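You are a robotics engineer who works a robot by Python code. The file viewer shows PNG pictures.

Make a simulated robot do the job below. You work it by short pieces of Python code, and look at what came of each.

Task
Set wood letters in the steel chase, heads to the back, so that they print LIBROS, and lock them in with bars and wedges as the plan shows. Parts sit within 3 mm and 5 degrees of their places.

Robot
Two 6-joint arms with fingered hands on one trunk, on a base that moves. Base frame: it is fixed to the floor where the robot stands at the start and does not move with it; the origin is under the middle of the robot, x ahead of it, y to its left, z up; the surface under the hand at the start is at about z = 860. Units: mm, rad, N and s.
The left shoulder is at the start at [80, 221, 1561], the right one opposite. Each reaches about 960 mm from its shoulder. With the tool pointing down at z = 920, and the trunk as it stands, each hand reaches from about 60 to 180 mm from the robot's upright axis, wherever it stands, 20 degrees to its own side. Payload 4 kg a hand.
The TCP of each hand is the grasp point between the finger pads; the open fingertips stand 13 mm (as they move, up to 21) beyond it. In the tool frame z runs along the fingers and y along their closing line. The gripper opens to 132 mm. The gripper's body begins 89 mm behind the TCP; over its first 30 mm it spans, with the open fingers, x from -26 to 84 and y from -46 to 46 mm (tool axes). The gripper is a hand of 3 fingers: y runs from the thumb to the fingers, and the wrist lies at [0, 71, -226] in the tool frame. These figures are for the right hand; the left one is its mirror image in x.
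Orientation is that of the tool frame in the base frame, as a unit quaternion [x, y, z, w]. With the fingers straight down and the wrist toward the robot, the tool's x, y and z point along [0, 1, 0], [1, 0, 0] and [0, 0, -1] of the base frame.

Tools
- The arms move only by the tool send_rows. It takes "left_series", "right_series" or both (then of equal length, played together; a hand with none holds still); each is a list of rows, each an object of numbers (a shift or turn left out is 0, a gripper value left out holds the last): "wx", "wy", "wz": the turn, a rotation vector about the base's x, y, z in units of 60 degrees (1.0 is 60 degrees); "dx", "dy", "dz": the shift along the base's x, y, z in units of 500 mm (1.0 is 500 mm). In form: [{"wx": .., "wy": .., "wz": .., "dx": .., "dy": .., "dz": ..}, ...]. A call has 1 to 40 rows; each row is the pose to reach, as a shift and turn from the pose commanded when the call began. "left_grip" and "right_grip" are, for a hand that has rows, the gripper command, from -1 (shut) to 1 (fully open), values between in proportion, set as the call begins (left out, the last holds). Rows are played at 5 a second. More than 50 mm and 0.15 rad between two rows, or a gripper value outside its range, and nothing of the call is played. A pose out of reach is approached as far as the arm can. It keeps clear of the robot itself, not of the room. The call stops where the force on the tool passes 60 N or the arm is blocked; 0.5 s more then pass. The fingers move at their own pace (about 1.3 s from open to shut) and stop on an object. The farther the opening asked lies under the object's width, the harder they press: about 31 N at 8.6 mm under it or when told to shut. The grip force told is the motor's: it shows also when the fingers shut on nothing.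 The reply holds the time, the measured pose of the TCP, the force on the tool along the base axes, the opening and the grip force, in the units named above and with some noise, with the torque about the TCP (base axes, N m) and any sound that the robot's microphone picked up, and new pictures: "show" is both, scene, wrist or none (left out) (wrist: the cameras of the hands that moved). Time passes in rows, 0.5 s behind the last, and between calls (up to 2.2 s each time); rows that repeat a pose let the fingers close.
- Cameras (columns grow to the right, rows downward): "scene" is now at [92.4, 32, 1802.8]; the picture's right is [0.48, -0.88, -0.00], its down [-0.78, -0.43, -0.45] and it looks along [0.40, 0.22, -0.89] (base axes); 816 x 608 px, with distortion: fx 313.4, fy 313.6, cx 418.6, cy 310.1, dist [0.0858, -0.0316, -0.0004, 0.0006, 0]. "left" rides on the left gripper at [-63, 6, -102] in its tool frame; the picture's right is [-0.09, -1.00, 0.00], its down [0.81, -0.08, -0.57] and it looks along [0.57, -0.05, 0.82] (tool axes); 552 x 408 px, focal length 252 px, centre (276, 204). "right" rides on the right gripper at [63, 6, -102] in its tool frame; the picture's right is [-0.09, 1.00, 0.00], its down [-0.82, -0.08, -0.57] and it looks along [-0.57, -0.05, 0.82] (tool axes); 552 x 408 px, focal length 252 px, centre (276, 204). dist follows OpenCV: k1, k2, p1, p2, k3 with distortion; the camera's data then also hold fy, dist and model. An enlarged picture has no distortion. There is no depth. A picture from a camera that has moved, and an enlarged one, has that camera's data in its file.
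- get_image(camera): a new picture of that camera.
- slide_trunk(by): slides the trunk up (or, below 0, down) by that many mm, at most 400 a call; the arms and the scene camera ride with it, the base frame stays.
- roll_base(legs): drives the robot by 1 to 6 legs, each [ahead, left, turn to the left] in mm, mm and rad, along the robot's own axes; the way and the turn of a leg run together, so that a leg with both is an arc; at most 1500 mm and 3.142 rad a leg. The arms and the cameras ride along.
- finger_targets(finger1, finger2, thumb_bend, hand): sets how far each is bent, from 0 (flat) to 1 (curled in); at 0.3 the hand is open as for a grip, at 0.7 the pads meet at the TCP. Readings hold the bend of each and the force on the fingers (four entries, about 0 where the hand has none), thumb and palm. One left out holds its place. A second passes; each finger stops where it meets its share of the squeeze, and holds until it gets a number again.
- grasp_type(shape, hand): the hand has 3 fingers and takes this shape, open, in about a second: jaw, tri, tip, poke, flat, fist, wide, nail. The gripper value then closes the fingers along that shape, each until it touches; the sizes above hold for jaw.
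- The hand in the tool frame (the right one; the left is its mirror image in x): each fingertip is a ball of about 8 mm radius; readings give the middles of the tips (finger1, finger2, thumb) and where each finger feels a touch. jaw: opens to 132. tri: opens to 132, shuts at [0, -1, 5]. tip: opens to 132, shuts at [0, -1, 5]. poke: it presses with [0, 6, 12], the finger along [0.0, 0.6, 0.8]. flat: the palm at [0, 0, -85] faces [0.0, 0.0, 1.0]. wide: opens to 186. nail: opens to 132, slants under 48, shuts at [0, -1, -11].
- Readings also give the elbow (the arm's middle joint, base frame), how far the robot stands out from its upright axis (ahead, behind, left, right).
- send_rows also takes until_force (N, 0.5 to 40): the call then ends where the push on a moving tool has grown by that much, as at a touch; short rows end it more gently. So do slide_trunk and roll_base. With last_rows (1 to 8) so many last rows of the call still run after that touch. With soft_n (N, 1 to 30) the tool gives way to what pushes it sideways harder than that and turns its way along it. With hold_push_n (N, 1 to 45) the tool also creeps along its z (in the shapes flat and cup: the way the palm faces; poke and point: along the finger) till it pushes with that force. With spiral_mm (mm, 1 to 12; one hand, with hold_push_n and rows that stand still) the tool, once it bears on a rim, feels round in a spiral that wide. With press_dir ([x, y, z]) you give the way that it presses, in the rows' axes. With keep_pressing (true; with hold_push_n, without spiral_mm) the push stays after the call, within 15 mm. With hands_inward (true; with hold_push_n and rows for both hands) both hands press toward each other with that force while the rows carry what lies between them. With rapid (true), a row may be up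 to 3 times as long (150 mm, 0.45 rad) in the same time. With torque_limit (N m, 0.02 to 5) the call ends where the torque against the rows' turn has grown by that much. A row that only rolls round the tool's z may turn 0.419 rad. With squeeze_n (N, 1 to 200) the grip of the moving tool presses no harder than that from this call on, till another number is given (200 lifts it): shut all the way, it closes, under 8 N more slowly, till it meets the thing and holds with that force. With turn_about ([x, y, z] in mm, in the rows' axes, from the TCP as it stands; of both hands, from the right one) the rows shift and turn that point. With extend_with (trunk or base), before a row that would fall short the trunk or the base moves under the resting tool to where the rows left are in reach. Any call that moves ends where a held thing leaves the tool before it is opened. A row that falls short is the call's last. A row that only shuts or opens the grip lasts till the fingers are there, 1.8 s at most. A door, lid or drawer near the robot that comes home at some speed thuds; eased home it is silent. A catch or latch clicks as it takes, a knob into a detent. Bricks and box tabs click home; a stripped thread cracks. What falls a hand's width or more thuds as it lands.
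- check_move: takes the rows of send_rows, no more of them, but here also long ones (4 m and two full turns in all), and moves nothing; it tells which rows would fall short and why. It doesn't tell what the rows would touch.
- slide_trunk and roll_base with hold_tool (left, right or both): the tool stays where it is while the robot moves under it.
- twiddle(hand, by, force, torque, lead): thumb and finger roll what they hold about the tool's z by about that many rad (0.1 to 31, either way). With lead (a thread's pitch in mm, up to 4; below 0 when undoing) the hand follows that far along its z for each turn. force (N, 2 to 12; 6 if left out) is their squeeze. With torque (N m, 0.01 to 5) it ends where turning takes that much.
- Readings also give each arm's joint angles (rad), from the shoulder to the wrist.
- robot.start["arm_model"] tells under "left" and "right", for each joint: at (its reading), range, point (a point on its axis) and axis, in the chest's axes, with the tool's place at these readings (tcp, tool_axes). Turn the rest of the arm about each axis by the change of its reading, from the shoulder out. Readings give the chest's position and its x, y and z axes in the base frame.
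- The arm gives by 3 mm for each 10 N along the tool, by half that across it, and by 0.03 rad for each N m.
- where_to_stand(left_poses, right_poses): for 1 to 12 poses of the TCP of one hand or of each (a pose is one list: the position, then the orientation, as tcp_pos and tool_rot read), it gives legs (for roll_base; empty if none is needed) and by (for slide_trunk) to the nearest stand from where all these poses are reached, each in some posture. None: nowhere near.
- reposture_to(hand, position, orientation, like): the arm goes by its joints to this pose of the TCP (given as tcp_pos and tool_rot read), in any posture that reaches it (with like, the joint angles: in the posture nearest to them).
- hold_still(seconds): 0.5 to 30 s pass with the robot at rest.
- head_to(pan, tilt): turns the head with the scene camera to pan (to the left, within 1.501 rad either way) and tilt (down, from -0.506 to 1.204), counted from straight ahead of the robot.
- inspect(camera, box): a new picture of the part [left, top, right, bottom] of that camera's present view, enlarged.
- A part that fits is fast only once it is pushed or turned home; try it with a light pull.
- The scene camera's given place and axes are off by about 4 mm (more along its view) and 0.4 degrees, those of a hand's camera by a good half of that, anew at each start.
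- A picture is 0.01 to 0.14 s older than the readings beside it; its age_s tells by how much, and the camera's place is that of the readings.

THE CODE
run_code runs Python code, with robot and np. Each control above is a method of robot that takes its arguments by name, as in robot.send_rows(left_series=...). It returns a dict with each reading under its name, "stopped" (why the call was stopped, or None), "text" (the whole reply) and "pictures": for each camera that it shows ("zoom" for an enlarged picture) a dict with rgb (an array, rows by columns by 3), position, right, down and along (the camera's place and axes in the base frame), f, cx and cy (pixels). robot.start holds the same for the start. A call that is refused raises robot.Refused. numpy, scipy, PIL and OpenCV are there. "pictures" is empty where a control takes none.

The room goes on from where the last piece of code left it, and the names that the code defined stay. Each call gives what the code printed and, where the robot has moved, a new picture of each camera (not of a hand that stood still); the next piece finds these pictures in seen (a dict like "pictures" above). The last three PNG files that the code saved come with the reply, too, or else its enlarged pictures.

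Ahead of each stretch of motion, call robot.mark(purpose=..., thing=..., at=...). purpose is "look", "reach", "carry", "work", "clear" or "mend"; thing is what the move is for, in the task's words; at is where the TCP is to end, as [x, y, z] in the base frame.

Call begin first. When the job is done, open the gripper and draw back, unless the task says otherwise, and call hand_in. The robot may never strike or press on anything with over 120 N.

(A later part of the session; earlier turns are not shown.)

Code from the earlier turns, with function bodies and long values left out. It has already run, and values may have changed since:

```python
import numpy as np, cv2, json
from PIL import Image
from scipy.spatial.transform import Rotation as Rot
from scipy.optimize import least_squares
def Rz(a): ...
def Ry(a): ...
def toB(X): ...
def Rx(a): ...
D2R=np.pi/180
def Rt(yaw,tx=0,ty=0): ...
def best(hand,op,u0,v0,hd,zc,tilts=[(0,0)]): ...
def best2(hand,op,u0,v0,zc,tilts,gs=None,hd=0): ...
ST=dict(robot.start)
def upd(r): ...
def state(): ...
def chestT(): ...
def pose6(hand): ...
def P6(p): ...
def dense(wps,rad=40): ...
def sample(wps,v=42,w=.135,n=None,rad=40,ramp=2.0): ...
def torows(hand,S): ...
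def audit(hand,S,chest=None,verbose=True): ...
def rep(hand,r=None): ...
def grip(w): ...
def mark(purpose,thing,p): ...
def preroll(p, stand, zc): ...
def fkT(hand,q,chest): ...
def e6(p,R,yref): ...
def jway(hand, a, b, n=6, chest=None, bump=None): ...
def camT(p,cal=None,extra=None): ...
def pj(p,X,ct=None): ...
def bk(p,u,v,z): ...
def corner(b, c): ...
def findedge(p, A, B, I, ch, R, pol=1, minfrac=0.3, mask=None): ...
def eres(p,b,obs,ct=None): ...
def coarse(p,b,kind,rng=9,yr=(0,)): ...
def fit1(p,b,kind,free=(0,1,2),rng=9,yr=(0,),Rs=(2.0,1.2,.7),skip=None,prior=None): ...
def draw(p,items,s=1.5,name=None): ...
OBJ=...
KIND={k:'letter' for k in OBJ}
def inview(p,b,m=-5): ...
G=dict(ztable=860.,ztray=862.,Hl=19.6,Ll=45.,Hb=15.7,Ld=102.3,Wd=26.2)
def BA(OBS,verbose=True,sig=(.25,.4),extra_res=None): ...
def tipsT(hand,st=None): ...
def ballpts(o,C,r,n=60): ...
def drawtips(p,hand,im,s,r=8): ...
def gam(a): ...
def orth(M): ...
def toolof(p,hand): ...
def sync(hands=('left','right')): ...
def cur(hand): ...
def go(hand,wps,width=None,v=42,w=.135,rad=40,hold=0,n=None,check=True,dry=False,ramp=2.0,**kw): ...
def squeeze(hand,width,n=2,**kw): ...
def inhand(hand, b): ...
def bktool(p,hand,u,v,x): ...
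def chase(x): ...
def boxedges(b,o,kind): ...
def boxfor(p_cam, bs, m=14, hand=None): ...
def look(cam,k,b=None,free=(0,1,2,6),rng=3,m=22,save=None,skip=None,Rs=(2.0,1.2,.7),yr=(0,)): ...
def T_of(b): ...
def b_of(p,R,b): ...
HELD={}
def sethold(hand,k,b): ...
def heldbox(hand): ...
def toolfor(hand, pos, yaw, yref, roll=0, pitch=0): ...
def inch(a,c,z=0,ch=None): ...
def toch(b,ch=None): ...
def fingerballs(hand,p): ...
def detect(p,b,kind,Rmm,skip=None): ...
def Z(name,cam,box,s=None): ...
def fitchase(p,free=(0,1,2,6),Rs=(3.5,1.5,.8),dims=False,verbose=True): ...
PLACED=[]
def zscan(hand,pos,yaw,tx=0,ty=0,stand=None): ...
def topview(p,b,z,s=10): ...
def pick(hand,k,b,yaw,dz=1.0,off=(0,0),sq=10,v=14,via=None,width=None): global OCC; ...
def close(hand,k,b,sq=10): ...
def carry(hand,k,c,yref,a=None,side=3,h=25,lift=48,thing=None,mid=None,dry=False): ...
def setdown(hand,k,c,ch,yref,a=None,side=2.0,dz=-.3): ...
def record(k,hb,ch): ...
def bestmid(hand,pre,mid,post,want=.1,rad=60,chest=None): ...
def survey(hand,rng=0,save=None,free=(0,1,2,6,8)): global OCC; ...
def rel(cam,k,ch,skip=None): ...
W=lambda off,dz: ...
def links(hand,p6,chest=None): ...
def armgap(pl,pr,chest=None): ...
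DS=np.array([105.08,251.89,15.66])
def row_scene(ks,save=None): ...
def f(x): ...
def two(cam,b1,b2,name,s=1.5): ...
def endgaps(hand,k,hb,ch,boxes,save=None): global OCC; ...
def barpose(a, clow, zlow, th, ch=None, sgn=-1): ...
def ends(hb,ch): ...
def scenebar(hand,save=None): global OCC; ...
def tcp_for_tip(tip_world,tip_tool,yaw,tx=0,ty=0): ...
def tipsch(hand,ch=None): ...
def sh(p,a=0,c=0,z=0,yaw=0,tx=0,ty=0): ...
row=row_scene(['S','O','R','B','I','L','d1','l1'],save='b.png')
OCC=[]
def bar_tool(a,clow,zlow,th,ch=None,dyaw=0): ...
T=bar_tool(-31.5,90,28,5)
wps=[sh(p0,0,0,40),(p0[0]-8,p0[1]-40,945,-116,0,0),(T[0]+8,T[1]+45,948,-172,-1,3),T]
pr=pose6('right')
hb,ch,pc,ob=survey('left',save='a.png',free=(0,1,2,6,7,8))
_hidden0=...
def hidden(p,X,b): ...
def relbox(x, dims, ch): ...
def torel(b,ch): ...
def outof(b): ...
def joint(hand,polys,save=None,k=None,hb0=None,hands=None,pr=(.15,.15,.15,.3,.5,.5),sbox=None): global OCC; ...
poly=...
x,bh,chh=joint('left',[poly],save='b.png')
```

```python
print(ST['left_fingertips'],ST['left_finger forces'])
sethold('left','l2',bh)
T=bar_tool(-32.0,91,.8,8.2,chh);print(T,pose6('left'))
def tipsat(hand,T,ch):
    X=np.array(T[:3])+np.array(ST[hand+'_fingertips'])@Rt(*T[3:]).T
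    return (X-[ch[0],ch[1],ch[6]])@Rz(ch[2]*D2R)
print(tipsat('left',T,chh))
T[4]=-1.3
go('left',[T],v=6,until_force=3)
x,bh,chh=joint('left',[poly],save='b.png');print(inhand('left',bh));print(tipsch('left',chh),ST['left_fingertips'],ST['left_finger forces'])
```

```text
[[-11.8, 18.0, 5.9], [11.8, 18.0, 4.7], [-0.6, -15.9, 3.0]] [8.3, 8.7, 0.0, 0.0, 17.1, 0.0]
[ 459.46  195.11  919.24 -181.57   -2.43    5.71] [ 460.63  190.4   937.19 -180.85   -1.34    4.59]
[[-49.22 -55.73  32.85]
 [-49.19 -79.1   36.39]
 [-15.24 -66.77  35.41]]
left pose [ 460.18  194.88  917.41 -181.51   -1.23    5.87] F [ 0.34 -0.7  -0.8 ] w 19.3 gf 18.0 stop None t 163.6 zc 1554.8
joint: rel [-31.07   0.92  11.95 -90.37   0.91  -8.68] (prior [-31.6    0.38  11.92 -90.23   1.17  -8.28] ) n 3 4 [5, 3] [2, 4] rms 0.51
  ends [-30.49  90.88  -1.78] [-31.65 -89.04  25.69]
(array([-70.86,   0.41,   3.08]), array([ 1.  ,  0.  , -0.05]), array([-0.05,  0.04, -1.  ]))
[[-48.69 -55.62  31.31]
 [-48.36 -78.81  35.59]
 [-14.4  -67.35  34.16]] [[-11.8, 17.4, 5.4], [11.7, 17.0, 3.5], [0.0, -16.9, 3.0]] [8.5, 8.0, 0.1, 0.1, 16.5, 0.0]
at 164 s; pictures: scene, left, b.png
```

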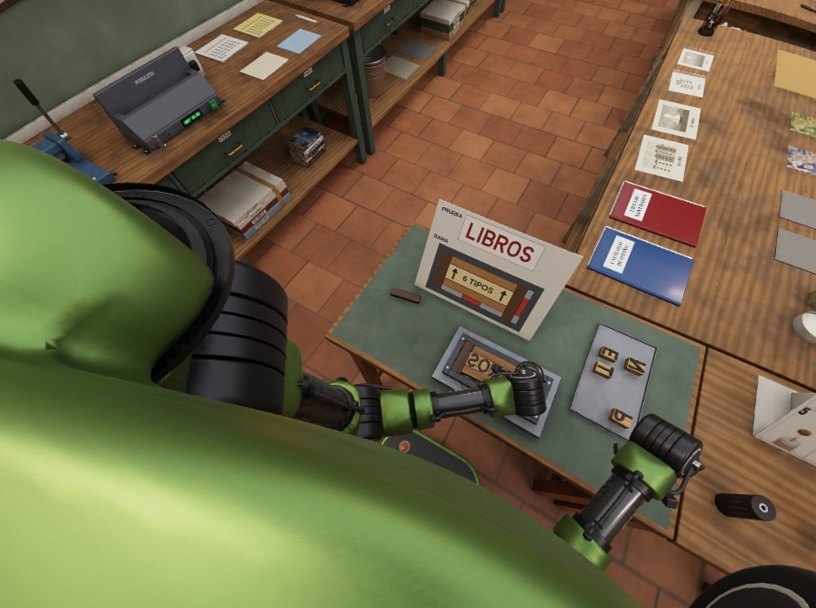

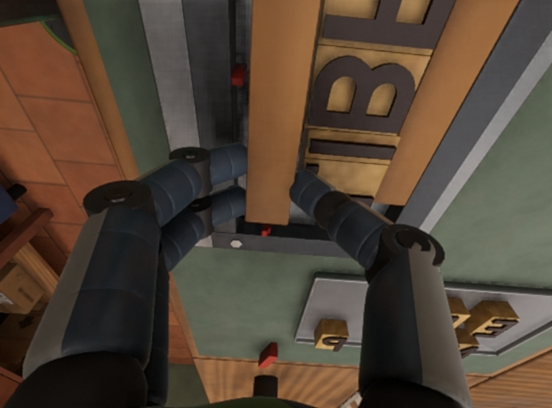

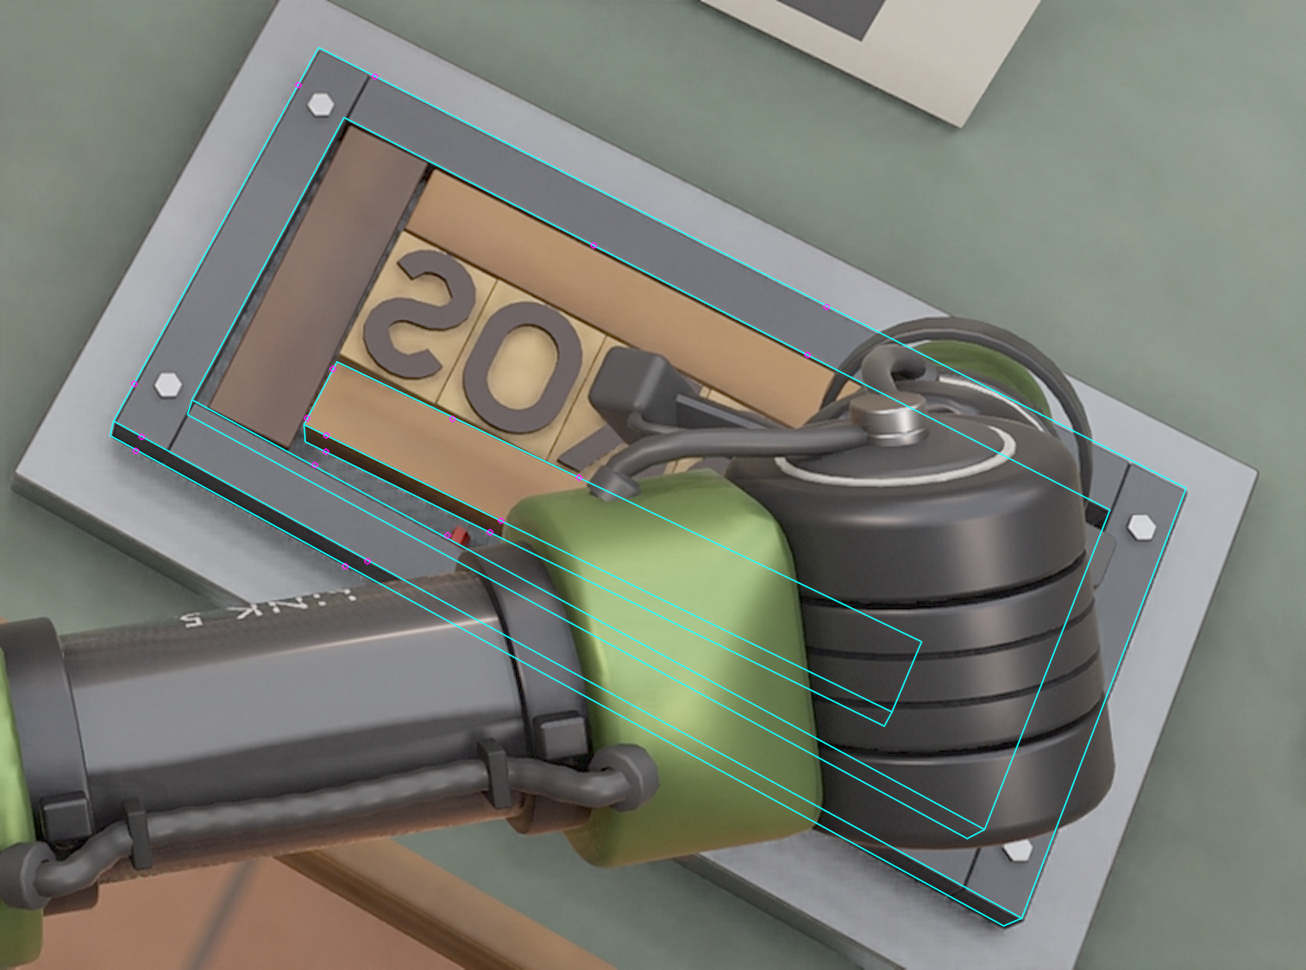

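```python
p0=pose6('left');T=sh(p0,4.2,5.3,.8,0,0,.2)
mark('work','front long bar',T)
go('left',[T],n=4,until_force=4)
for k in 'SORB': OBJ[k][:2]=inch(6.3,row[k][1])[:2]
x,bh,chh=joint('left',[poly],save='b.png');print(inhand('left',bh));print(tipsch('left',chh),ST['left_fingertips'],ST['left_finger forces'])
A=Z('a','left',[170,0,400,260],1.6)
```

```text
left pose [ 463.36  199.17  919.03 -181.45   -1.32    5.97] F [-0.34 -0.12 -0.1 ] w 19.3 gf 17.7 stop None t 164.7 zc 1554.8
joint: rel [-27.05   4.17  12.43 -89.91   0.83  -7.86] (prior [-27.14   4.88  12.24 -90.15   1.17  -8.29] ) n 3 3 [5, 3] [1, 4] rms 0.50
  ends [-27.19  94.33  -0.01] [-26.91 -85.98  24.87]
(array([-70.36,   0.77,   2.85]), array([ 1.  , -0.  , -0.04]), array([-0.04,  0.04, -1.  ]))
[[-44.09 -51.96  31.73]
 [-43.72 -75.13  36.05]
 [ -9.78 -63.63  34.55]] [[-11.8, 17.4, 5.4], [11.7, 17.0, 3.5], [0.0, -16.9, 3.0]] [8.9, 7.9, 0.0, 0.1, 16.3, 0.1]
at 165 s; pictures: scene, left, b.png, a.png
```

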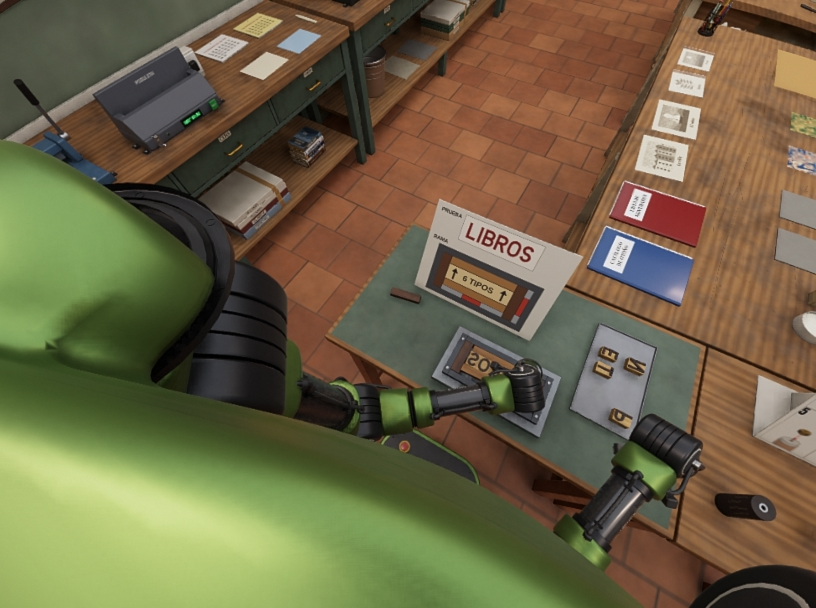

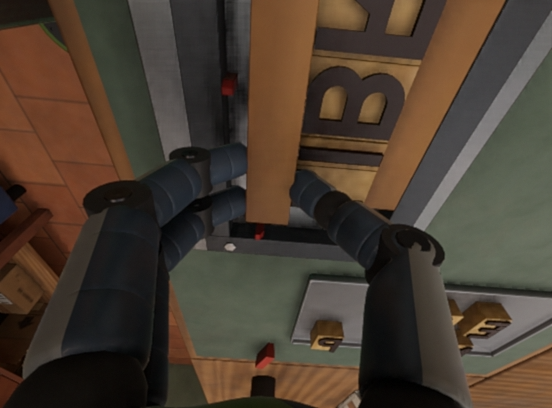

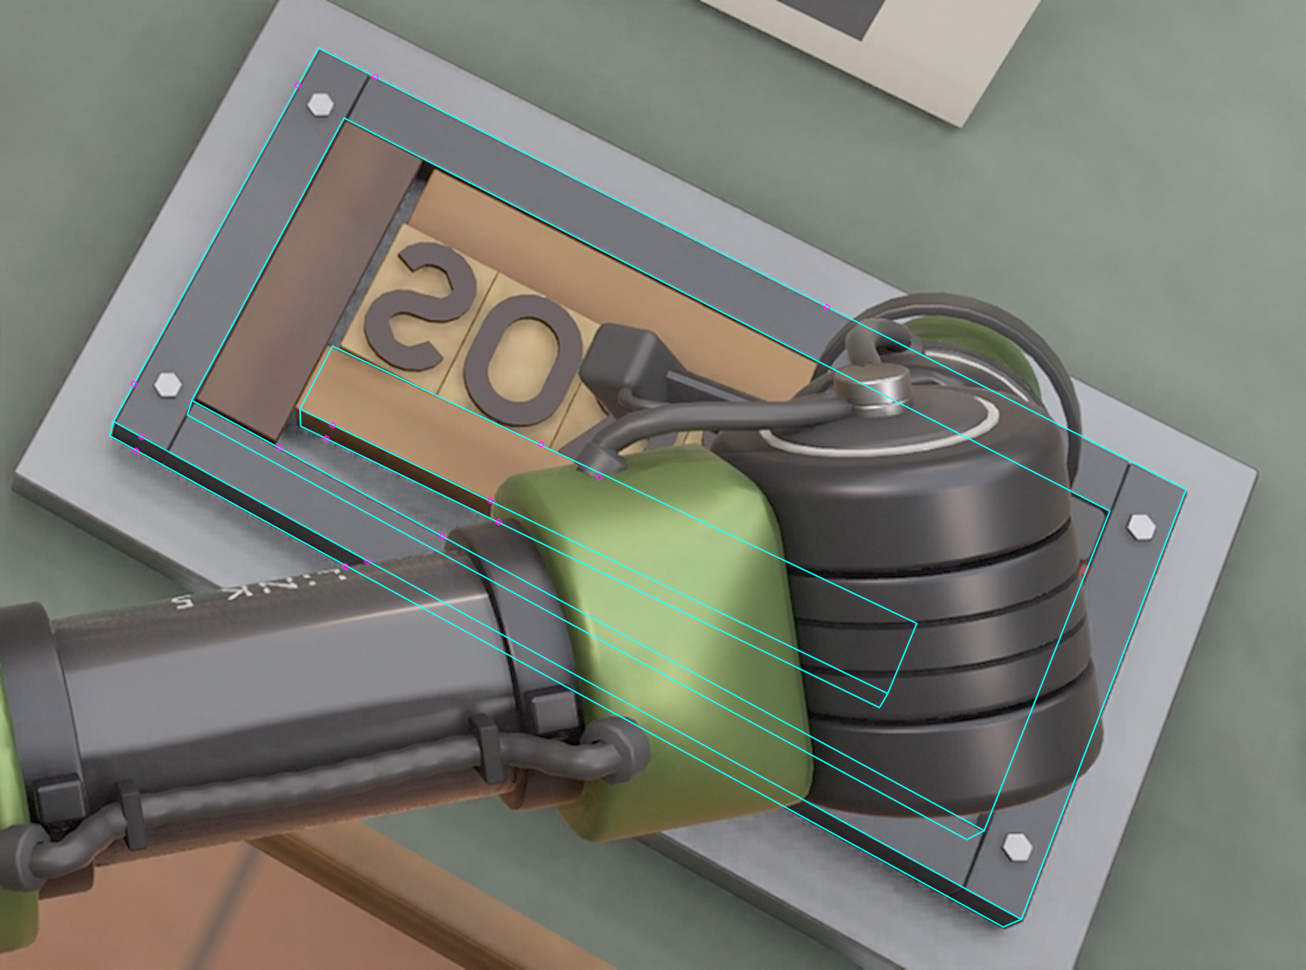

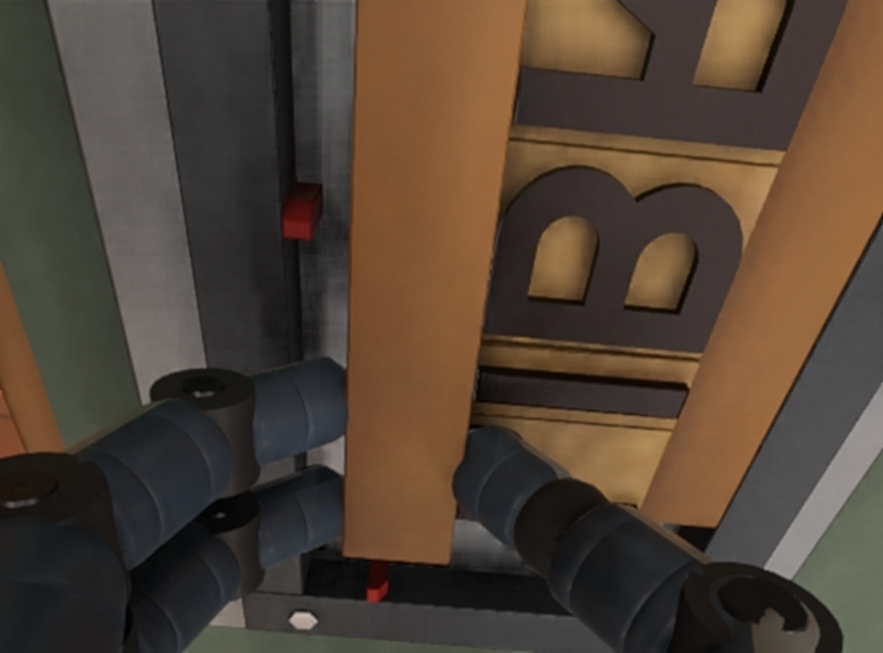

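```python
p0=pose6('left');T=sh(p0,-1.1,0,0)
mark('carry','front long bar',T)
go('left',[T],n=1)
mark('clear','front long bar',T)
squeeze('left',31,n=1)
A=Z('a','left',[170,0,400,260],1.6)
p=Z('b','scene',boxfor('scene',[OBJ['out']],4),1.6)
```

```text
left pose [ 463.9   200.2   919.09 -181.35   -1.27    5.85] F [-0.65 -0.97 -0.7 ] w 19.3 gf 17.7 stop None t 165.2 zc 1554.8
left pose [ 463.75  200.77  919.08 -181.39   -1.27    5.77] F [ 0.15 -1.07 -0.4 ] w 30.5 gf 0.1 stop None t 166.4 zc 1554.8
  tips [[-12.0, 22.3, 4.6], [12.3, 22.4, 5.0], [0.4, -23.9, 4.3]] forces [0.0, 0.0, 0.0, 0.0, 0.1, 0.0]
at 166 s; pictures: scene, left, a.png, b.png
```

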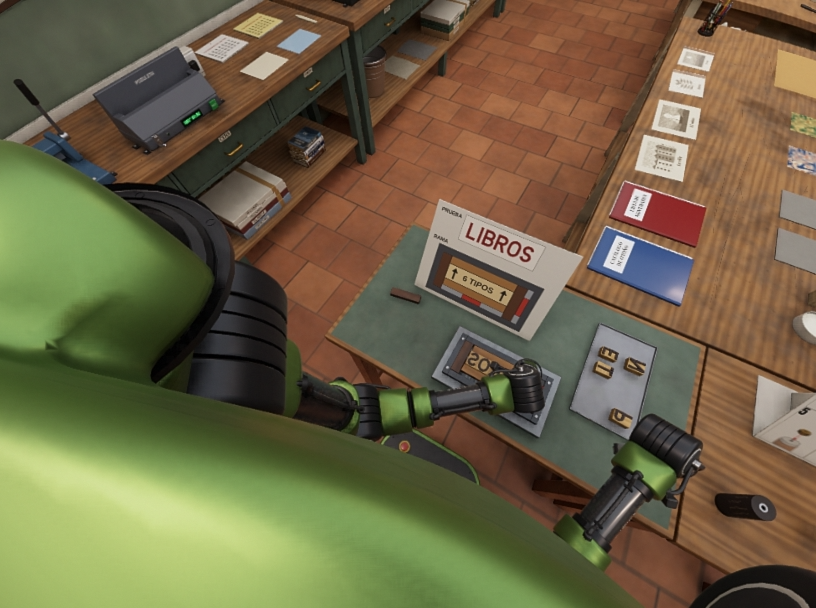

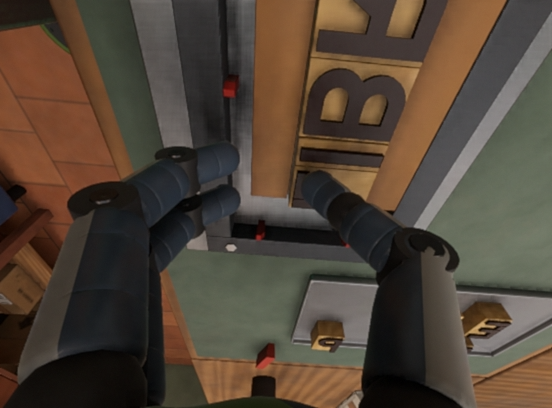

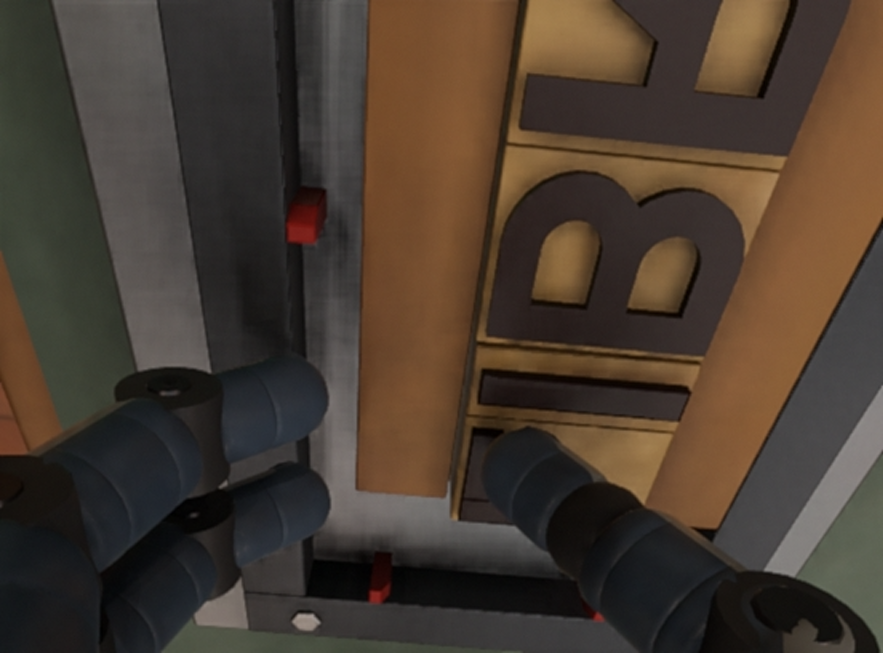

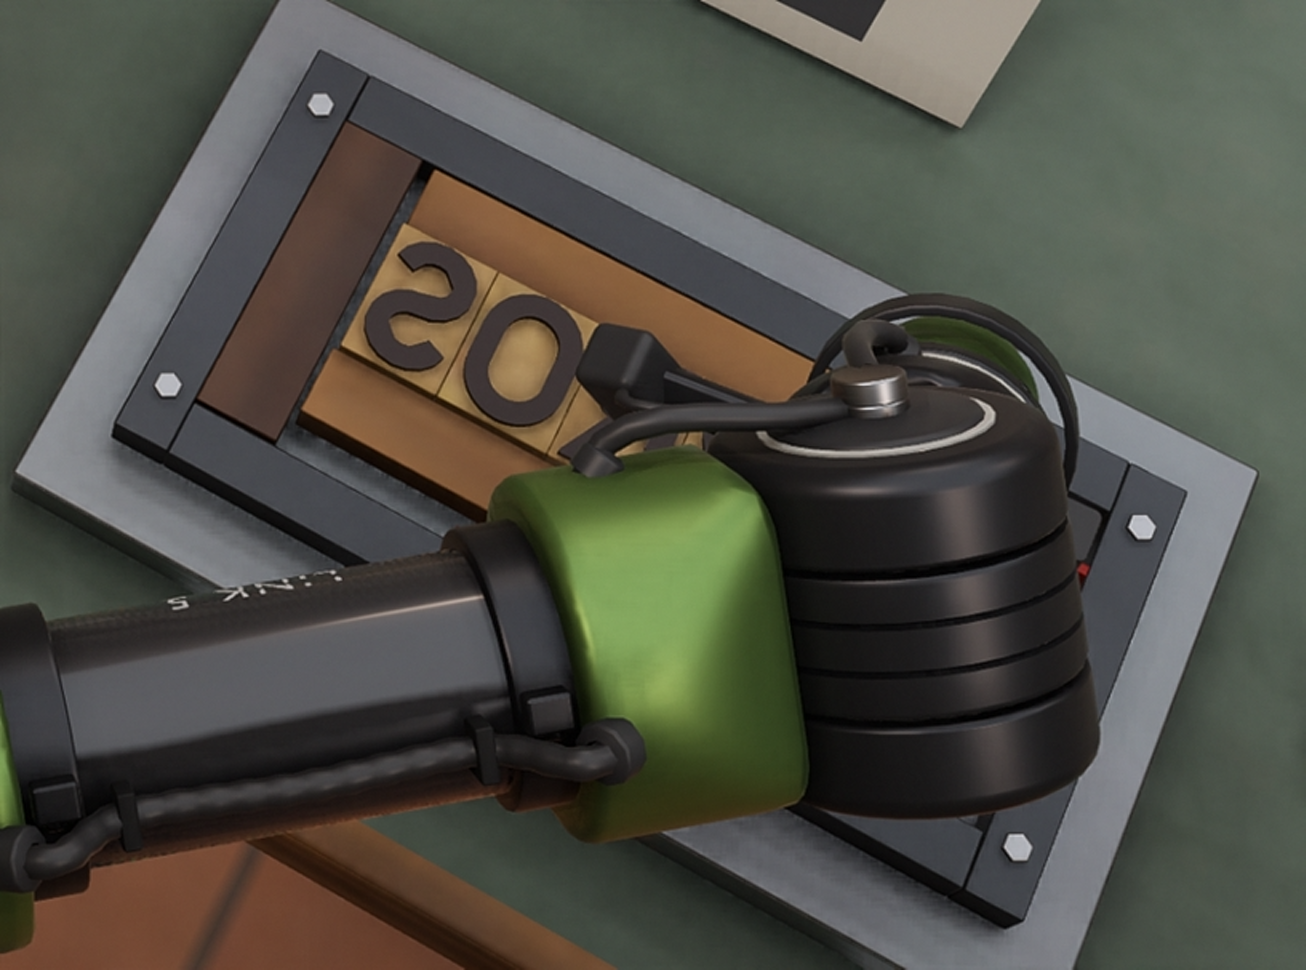

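```python
if 'l2' not in PLACED: PLACED.append('l2')
OBJ['l2']=np.r_[inch(-27.8,4)[:2],-91.17,182.1,22.4,15.5,879.]
OBJ['d1'][:2]=inch(0,112.4)[:2];OBJ['d1'][2]=-1.17
OCC=[OBJ[j] for j in PLACED if j!='l2']
b,obs,e,p=look('left','l2',rng=0,free=(0,1,2,6),save='a.png')
OCC=[OBJ[j] for j in PLACED];pc=Z('kk','left',[0,0,552,408]);ch,ob,tw=fitchase(pc,free=(0,1,2,6,7,8));print(toch(b,ch))
print('z    ',' '.join('%5d'%z for z in range(1400,1590,20)))
cp=chestT()[0];print(cp)
for nm,pos,yaw in (('w2',(471,-177.7,882),-17.4),('w2',(471,-177.7,882),162.6),('right',inch(0,-118,22),88.8),('right',inch(0,-118,22),-91.2),('front',inch(-45.5,9,22),178.8),('front',inch(-45.5,9,22),-1.2)):
    for tx in (0,-6,-12):
        print(nm,yaw,tx,zscan('right',pos,yaw,tx))
```

```text
look left l2 [464.73 266.25 -91.21 182.1   22.4   15.5  878.09] 3 e 0.23
chase [492.25 262.3   -1.   104.7  250.7   15.4  880.97  -0.06   0.07] {'in': 5, 'out': 3} e 0.29
[-27.58   3.46  -2.88  89.79]
z      1400  1420  1440  1460  1480  1500  1520  1540  1560  1580
[  76.32  309.84 1554.8 ]
w2 -17.4 0 -0.48 -0.43 -0.37 -0.32 -0.26 -0.20 -0.14 -0.08 -0.01  0.06
w2 -17.4 -6 -0.42 -0.37 -0.31 -0.26 -0.20 -0.14 -0.09 -0.02  0.04  0.11
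w2 -17.4 -12 -0.35 -0.30 -0.24 -0.19 -0.13 -0.07 -0.02  0.04  0.11  0.17
w2 162.6 0  0.31  0.33  0.35  0.37  0.39  0.42  0.44  0.47  0.50  0.53
w2 162.6 -6  0.27  0.29  0.30  0.32  0.33  0.35  0.37  0.39  0.41  0.43
w2 162.6 -12  0.24  0.25  0.27  0.28  0.29  0.30  0.31  0.33  0.34  0.36
right 88.8 0 -0.11 -0.07 -0.02  0.02  0.06  0.11  0.15  0.20  0.25  0.29
right 88.8 -6 -0.09 -0.04  0.01  0.06  0.10  0.15  0.20  0.25  0.30  0.35
right 88.8 -12 -0.06 -0.01  0.04  0.09  0.14  0.19  0.25  0.30  0.35  0.40
right -91.2 0  0.11  0.15  0.20  0.24  0.29  0.33  0.37  0.42  0.46  0.51
right -91.2 -6  0.11  0.16  0.21  0.25  0.30  0.35  0.40  0.45  0.49  0.54
right -91.2 -12  0.10  0.16  0.21  0.26  0.31  0.36  0.41  0.47  0.52  0.57
front 178.8 0  0.38  0.43  0.48  0.53  0.59  0.64  0.67  0.71  0.74  0.75
front 178.8 -6  0.42  0.46  0.49  0.51  0.53  0.56  0.58  0.60  0.63  0.66
front 178.8 -12  0.41  0.42  0.44  0.45  0.47  0.49  0.50  0.52  0.54  0.56
front -1.2 0 -0.52 -0.47 -0.42 -0.37 -0.32 -0.27 -0.21 -0.16 -0.10 -0.04
front -1.2 -6 -0.46 -0.41 -0.36 -0.31 -0.25 -0.20 -0.14 -0.09 -0.03  0.03
front -1.2 -12 -0.40 -0.34 -0.28 -0.23 -0.17 -0.12 -0.06 -0.01  0.05  0.11
at 166 s; pictures: a.png
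```

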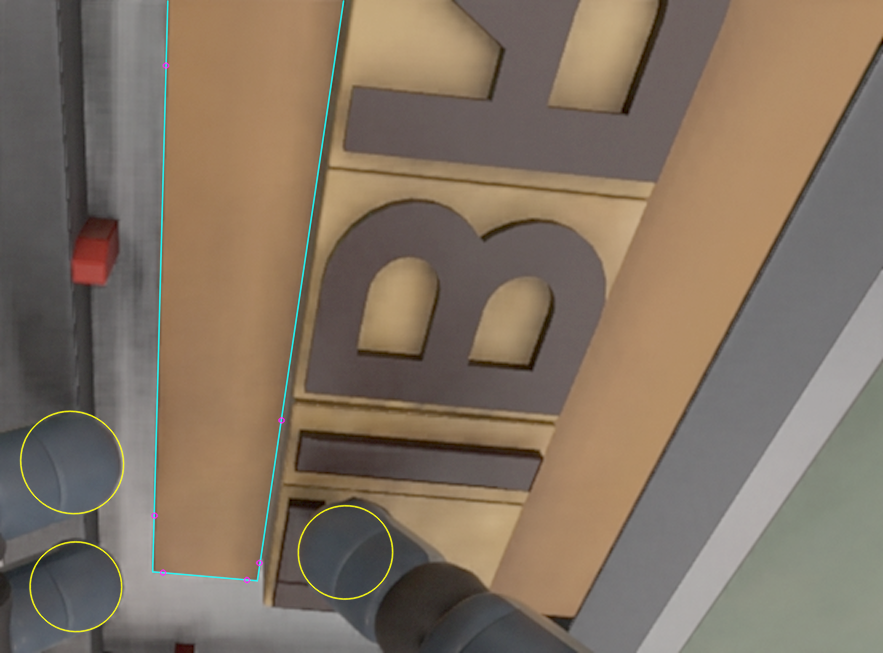

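```python
b=OBJ['d2'];yaw=-80.8;c=corner(b,(0,0,1))[0];p0=pose6('left')
wps=[sh(p0,0,0,24,0,0,-2),(p0[0]+20,p0[1]+60,955,-168,0,0),(c[0]-15,c[1]-60,945,-90,0,0),(c[0],c[1],c[2]+27,yaw,0,0)]
S=sample([p0]+wps);ms,_=audit('left',S,verbose=False);print(len(S),ms.min())
mark('reach','right dark bar',c)
go('left',wps,width=120)
OCC=[]
b2,obs,e,p=look('left','d2',rng=5,m=20,save='a.png')
row=row_scene(['S','O','R','B','I','L','d1','l1','l2'],save='b.png')
```

```text
16 0.3827547469447299
left pose [608.78 632.8  901.22 -80.93   0.11   0.19] F [ 0.27 -0.17  0.1 ] w 120.6 gf 0.1 stop None t 171.0 zc 1556.4
look left d2 [609.12 633.3   99.29 103.46  26.54  15.52 858.63] 7 e 0.27
chase [492.07 260.23  -1.22 105.08 251.89  15.66 879.     0.     0.  ] {'in': 5, 'out': 5} e 0.34
  S [ 6.55 79.23  0.12] 3 e 0.05
  O [ 6.26 44.71  0.12] 0 e 9.00
  R [6.29 9.51 0.05] 0 e 9.00
  B [  6.32 -24.79  -0.04] 0 e 9.00
  I [  7.29 -49.99   0.56] 0 e 9.00
  L [  7.35 -73.12   0.13] 3 e 0.06
  d1 [  0.53 112.46   0.01] 4 e 0.64
  l1 [ 40.5    3.51 -89.78] 3 e 0.31
  l2 [-27.55   5.85  89.88] 7 e 0.52
at 171 s; pictures: scene, left, a.png, b.png
```

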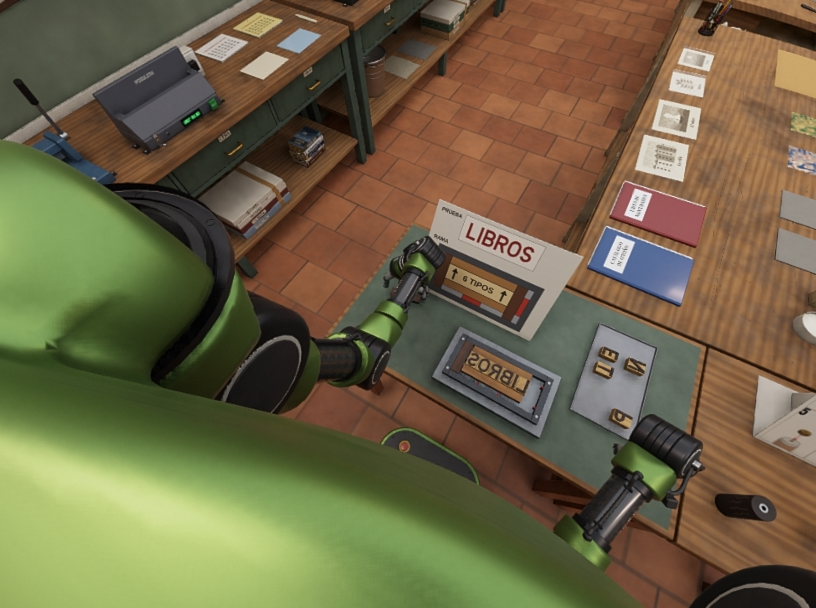

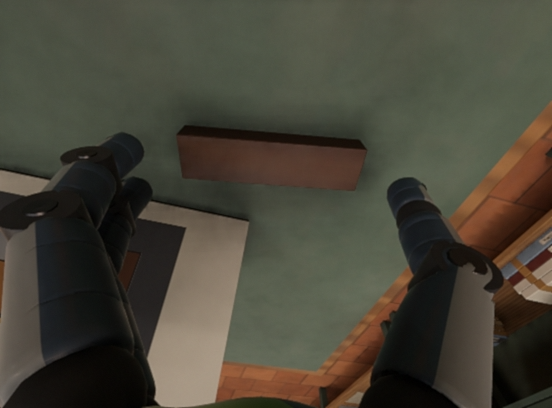

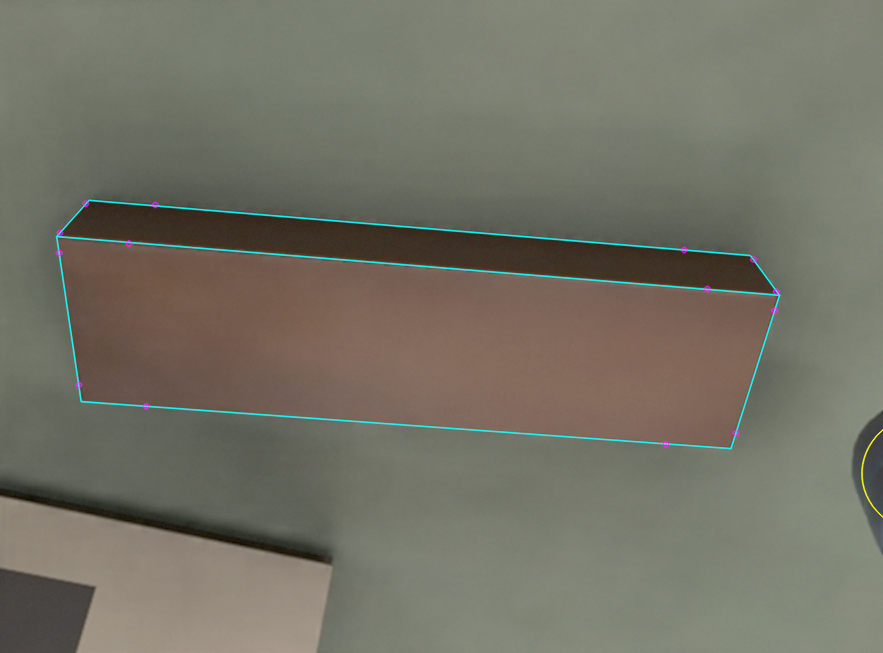

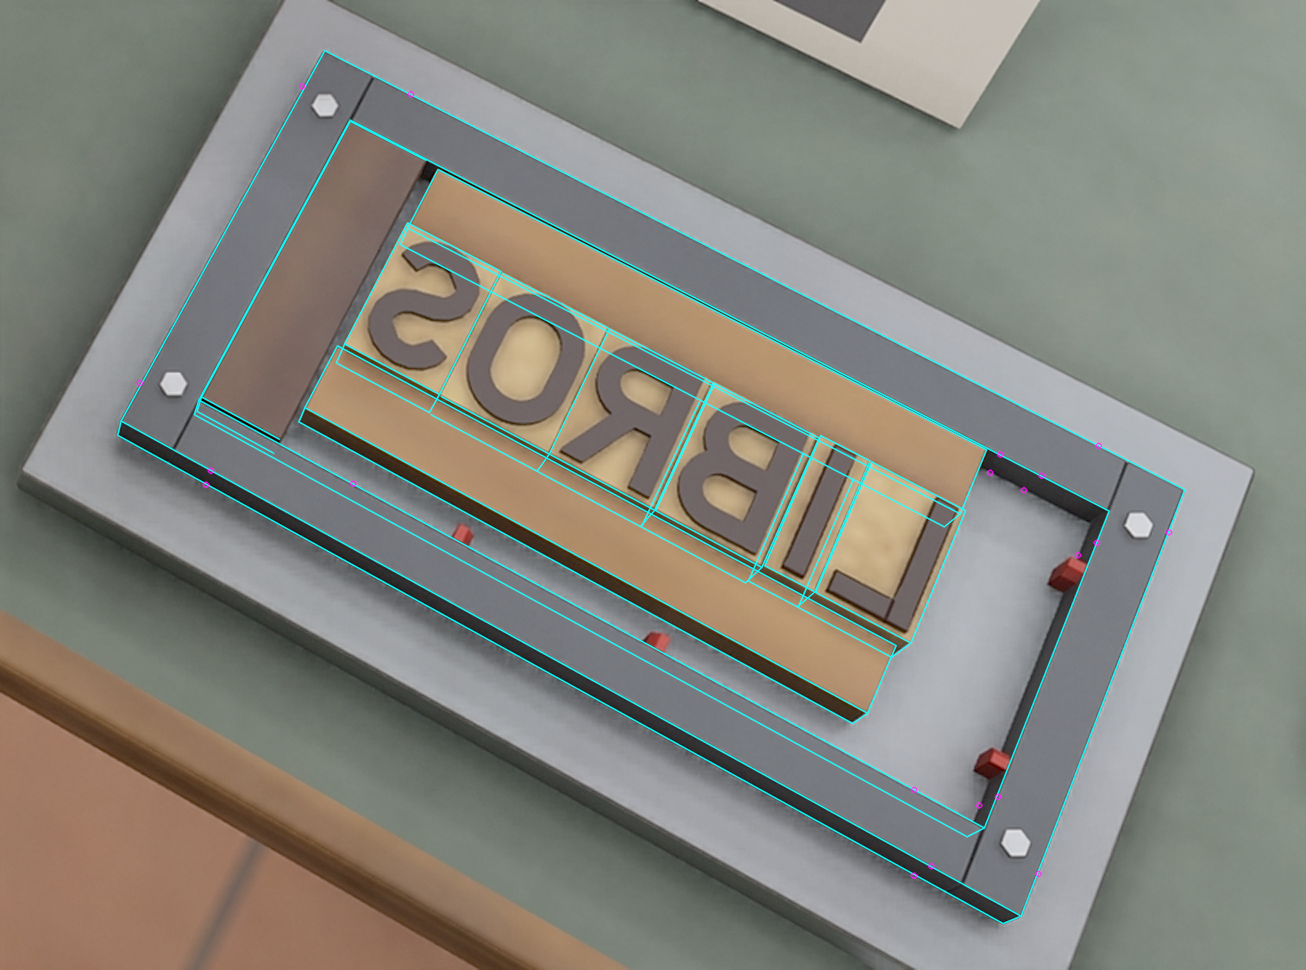

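```python
for k in ['S','L','d1','l1','l2']:
    v=row[k];OBJ[k][:2]=inch(v[0],v[1])[:2]
OCC=[]
b3,ih=pick('left','d2',b2,b2[2]-180,dz=2.3,off=(0,0),v=12)
print(ST['left_fingertips'])
```

```text
left pose [609.11 632.8  877.24 -80.88  -0.39   0.25] F [ 0.1  -0.02  0.  ] w 120.6 gf 0.1 stop None t 172.4 zc 1556.5
  finger forces [0.0, 0.0, 0.0, 0.1, 0.1, 0.0] 
look left d2 [608.29 632.83  99.35 103.46  26.54  15.52 859.27] 7 e 0.27
  before closing (array([-0.82, -0.17,  2.45]), array([-0.  , -1.  , -0.01]), array([ 0.  ,  0.01, -1.  ]))
[[-11.4, 68.0, 4.8], [11.6, 67.3, 4.6], [0.0, -68.9, 3.9]]
at 172 s; pictures: scene, left, 690_zoom.png
```

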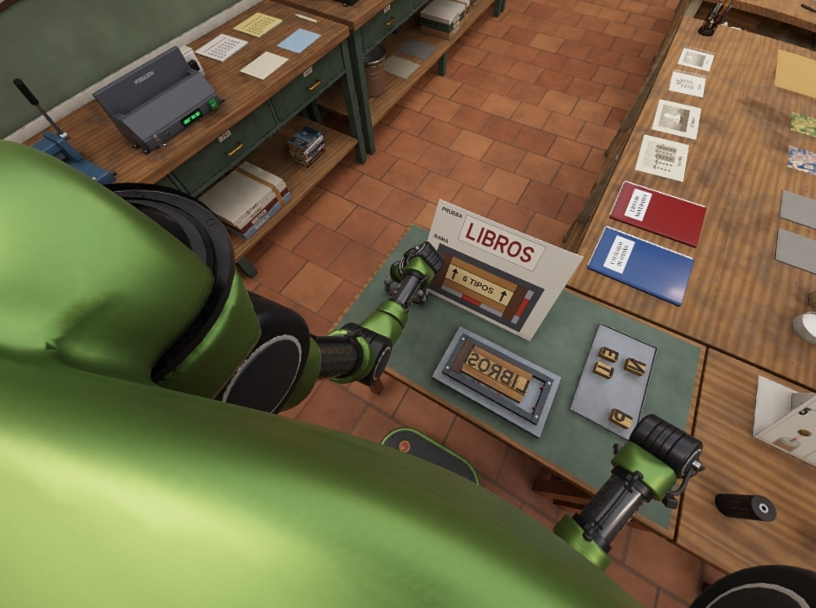

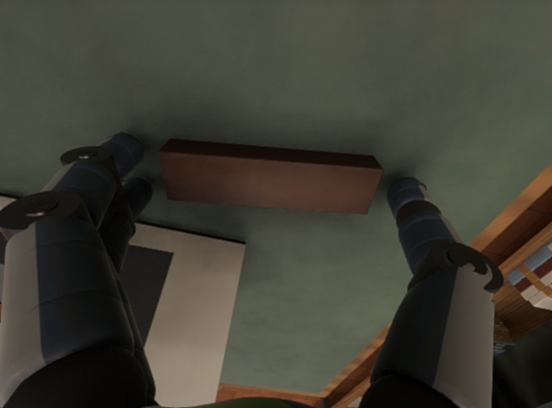

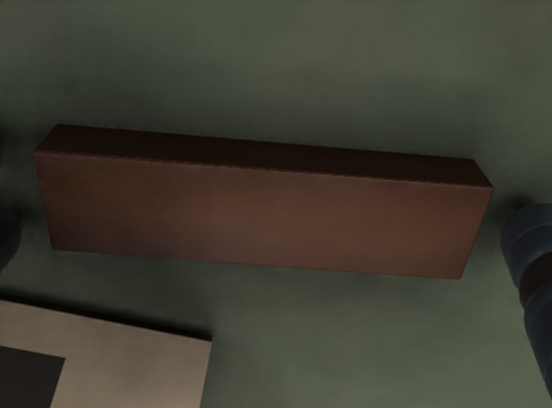

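```python
b4=close('left','d2',b3,sq=10)
print(HELD['left'])
def d2_tool(a,c,z,ch=None,dyaw=0):
    ch_=OBJ['in'] if ch is None else ch
    return toolfor('left',inch(a,c,z,ch),ch_[2]+dyaw,-181)
print(d2_tool(0,-104,26))
```

```text
left pose [609.2  632.87 877.17 -80.88  -0.41   0.28] F [-0.51  0.02  0.9 ] w 99.5 gf 9.9 stop None t 174.1 zc 1556.4
  tips [[-12.3, 57.1, 5.3], [12.0, 57.3, 4.7], [-0.3, -59.2, 3.3]] forces [5.1, 4.4, 0.0, 0.0, 9.5, 0.1]
  touch [[-10.9, 51.1, 5.0], [11.8, 51.1, 5.1], [0.1, -51.9, 3.0]]
look left d2 [608.13 633.27  99.04 103.46  26.54  15.52 859.57  -0.03  -0.14] 6 e 0.24
  held (array([-1.01, -0.53,  2.08]), array([ 0.  , -1.  , -0.01]), array([ 0.  ,  0.01, -1.  ]))
('d2', array([-1.08, -0.68, 17.6 ]), array([[ 0.  , -1.  ,  0.  ],
       [-1.  , -0.  ,  0.01],
       [-0.01, -0.  , -1.  ]]), array([608.13, 633.27,  99.04, 103.46,  26.54,  15.52, 859.57,  -0.03,  -0.14]))
[ 489.67  155.63  922.61 -181.08   -0.55    0.26]
at 174 s; pictures: scene, left, a.png
```

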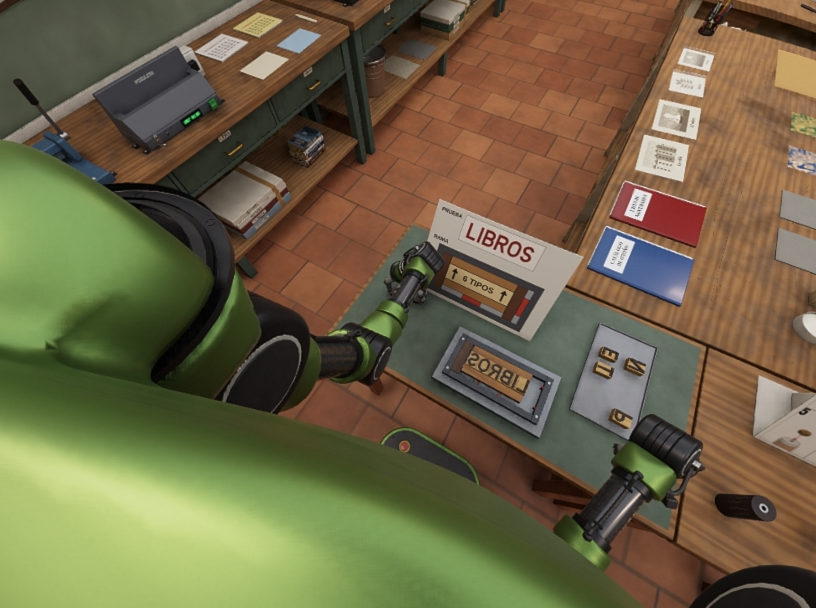

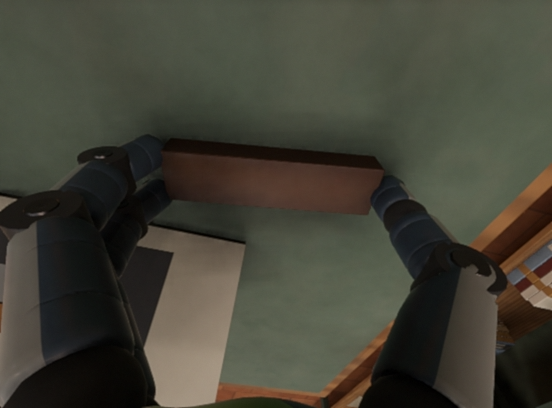

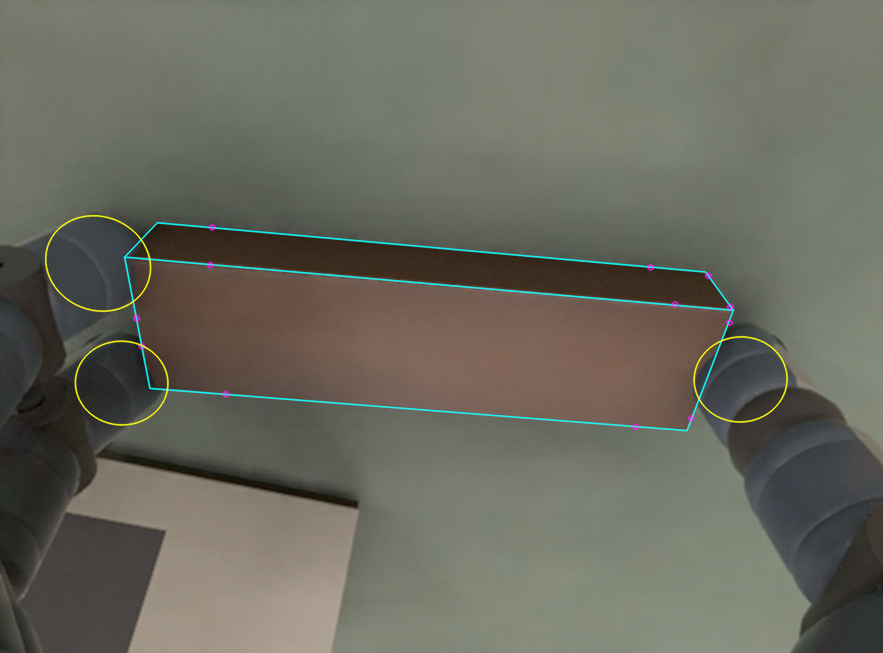

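```python
p0=pose6('left');T=d2_tool(0,-104,23)
wps=[sh(p0,0,0,36),(p0[0]-14,p0[1]-50,945,-92,0,0),(T[0]+4,T[1]+40,950,-174,-.5,0),(T[0],T[1],T[2]+14,*T[3:]),T]
S=sample([p0]+wps,v=36,w=.12,rad=30);ms,_=audit('left',S,verbose=False);print(len(S),ms.min(),armgap(T,pose6('right')));print(S[-5:])
mark('carry','right dark bar',d2_tool(0,-99,13))
go('left',wps,v=36,w=.12,rad=30)
hb,ch,pc,ob=survey('left',save='a.png',free=(0,1,2,6,7,8))
```

```text
18 0.4093438346450686 (162, np.float64(2.9166666666666665), np.float64(2.75))
[[ 506.57  244.82  949.36 -163.58   -0.44    0.  ]
 [ 498.2   212.27  949.37 -170.44   -0.48    0.01]
 [ 491.94  178.11  942.77 -177.1    -0.52    0.11]
 [ 489.71  156.01  928.54 -181.02   -0.55    0.26]
 [ 489.67  155.63  919.61 -181.08   -0.55    0.26]]
left pose [ 489.26  153.84  919.29 -180.78   -0.49    0.3 ] F [ 0.34 -0.7  -0.2 ] w 99.4 gf 9.7 stop None t 178.8 zc 1555.1
look left d2 [490.01 154.62  -0.74 103.46  26.54  15.52 901.53   0.32  -0.31] 6 e 0.29
chase [491.98 259.89  -0.97 104.7  250.7   15.4  879.78   0.08   0.11] {'in': 2, 'out': 3} e 0.31
in chase [  -0.18 -105.28   21.75    0.24] tilt [ 0.32 -0.31] in hand [-0.72 -0.67  2.23]
at 179 s; pictures: scene, left, a.png
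```

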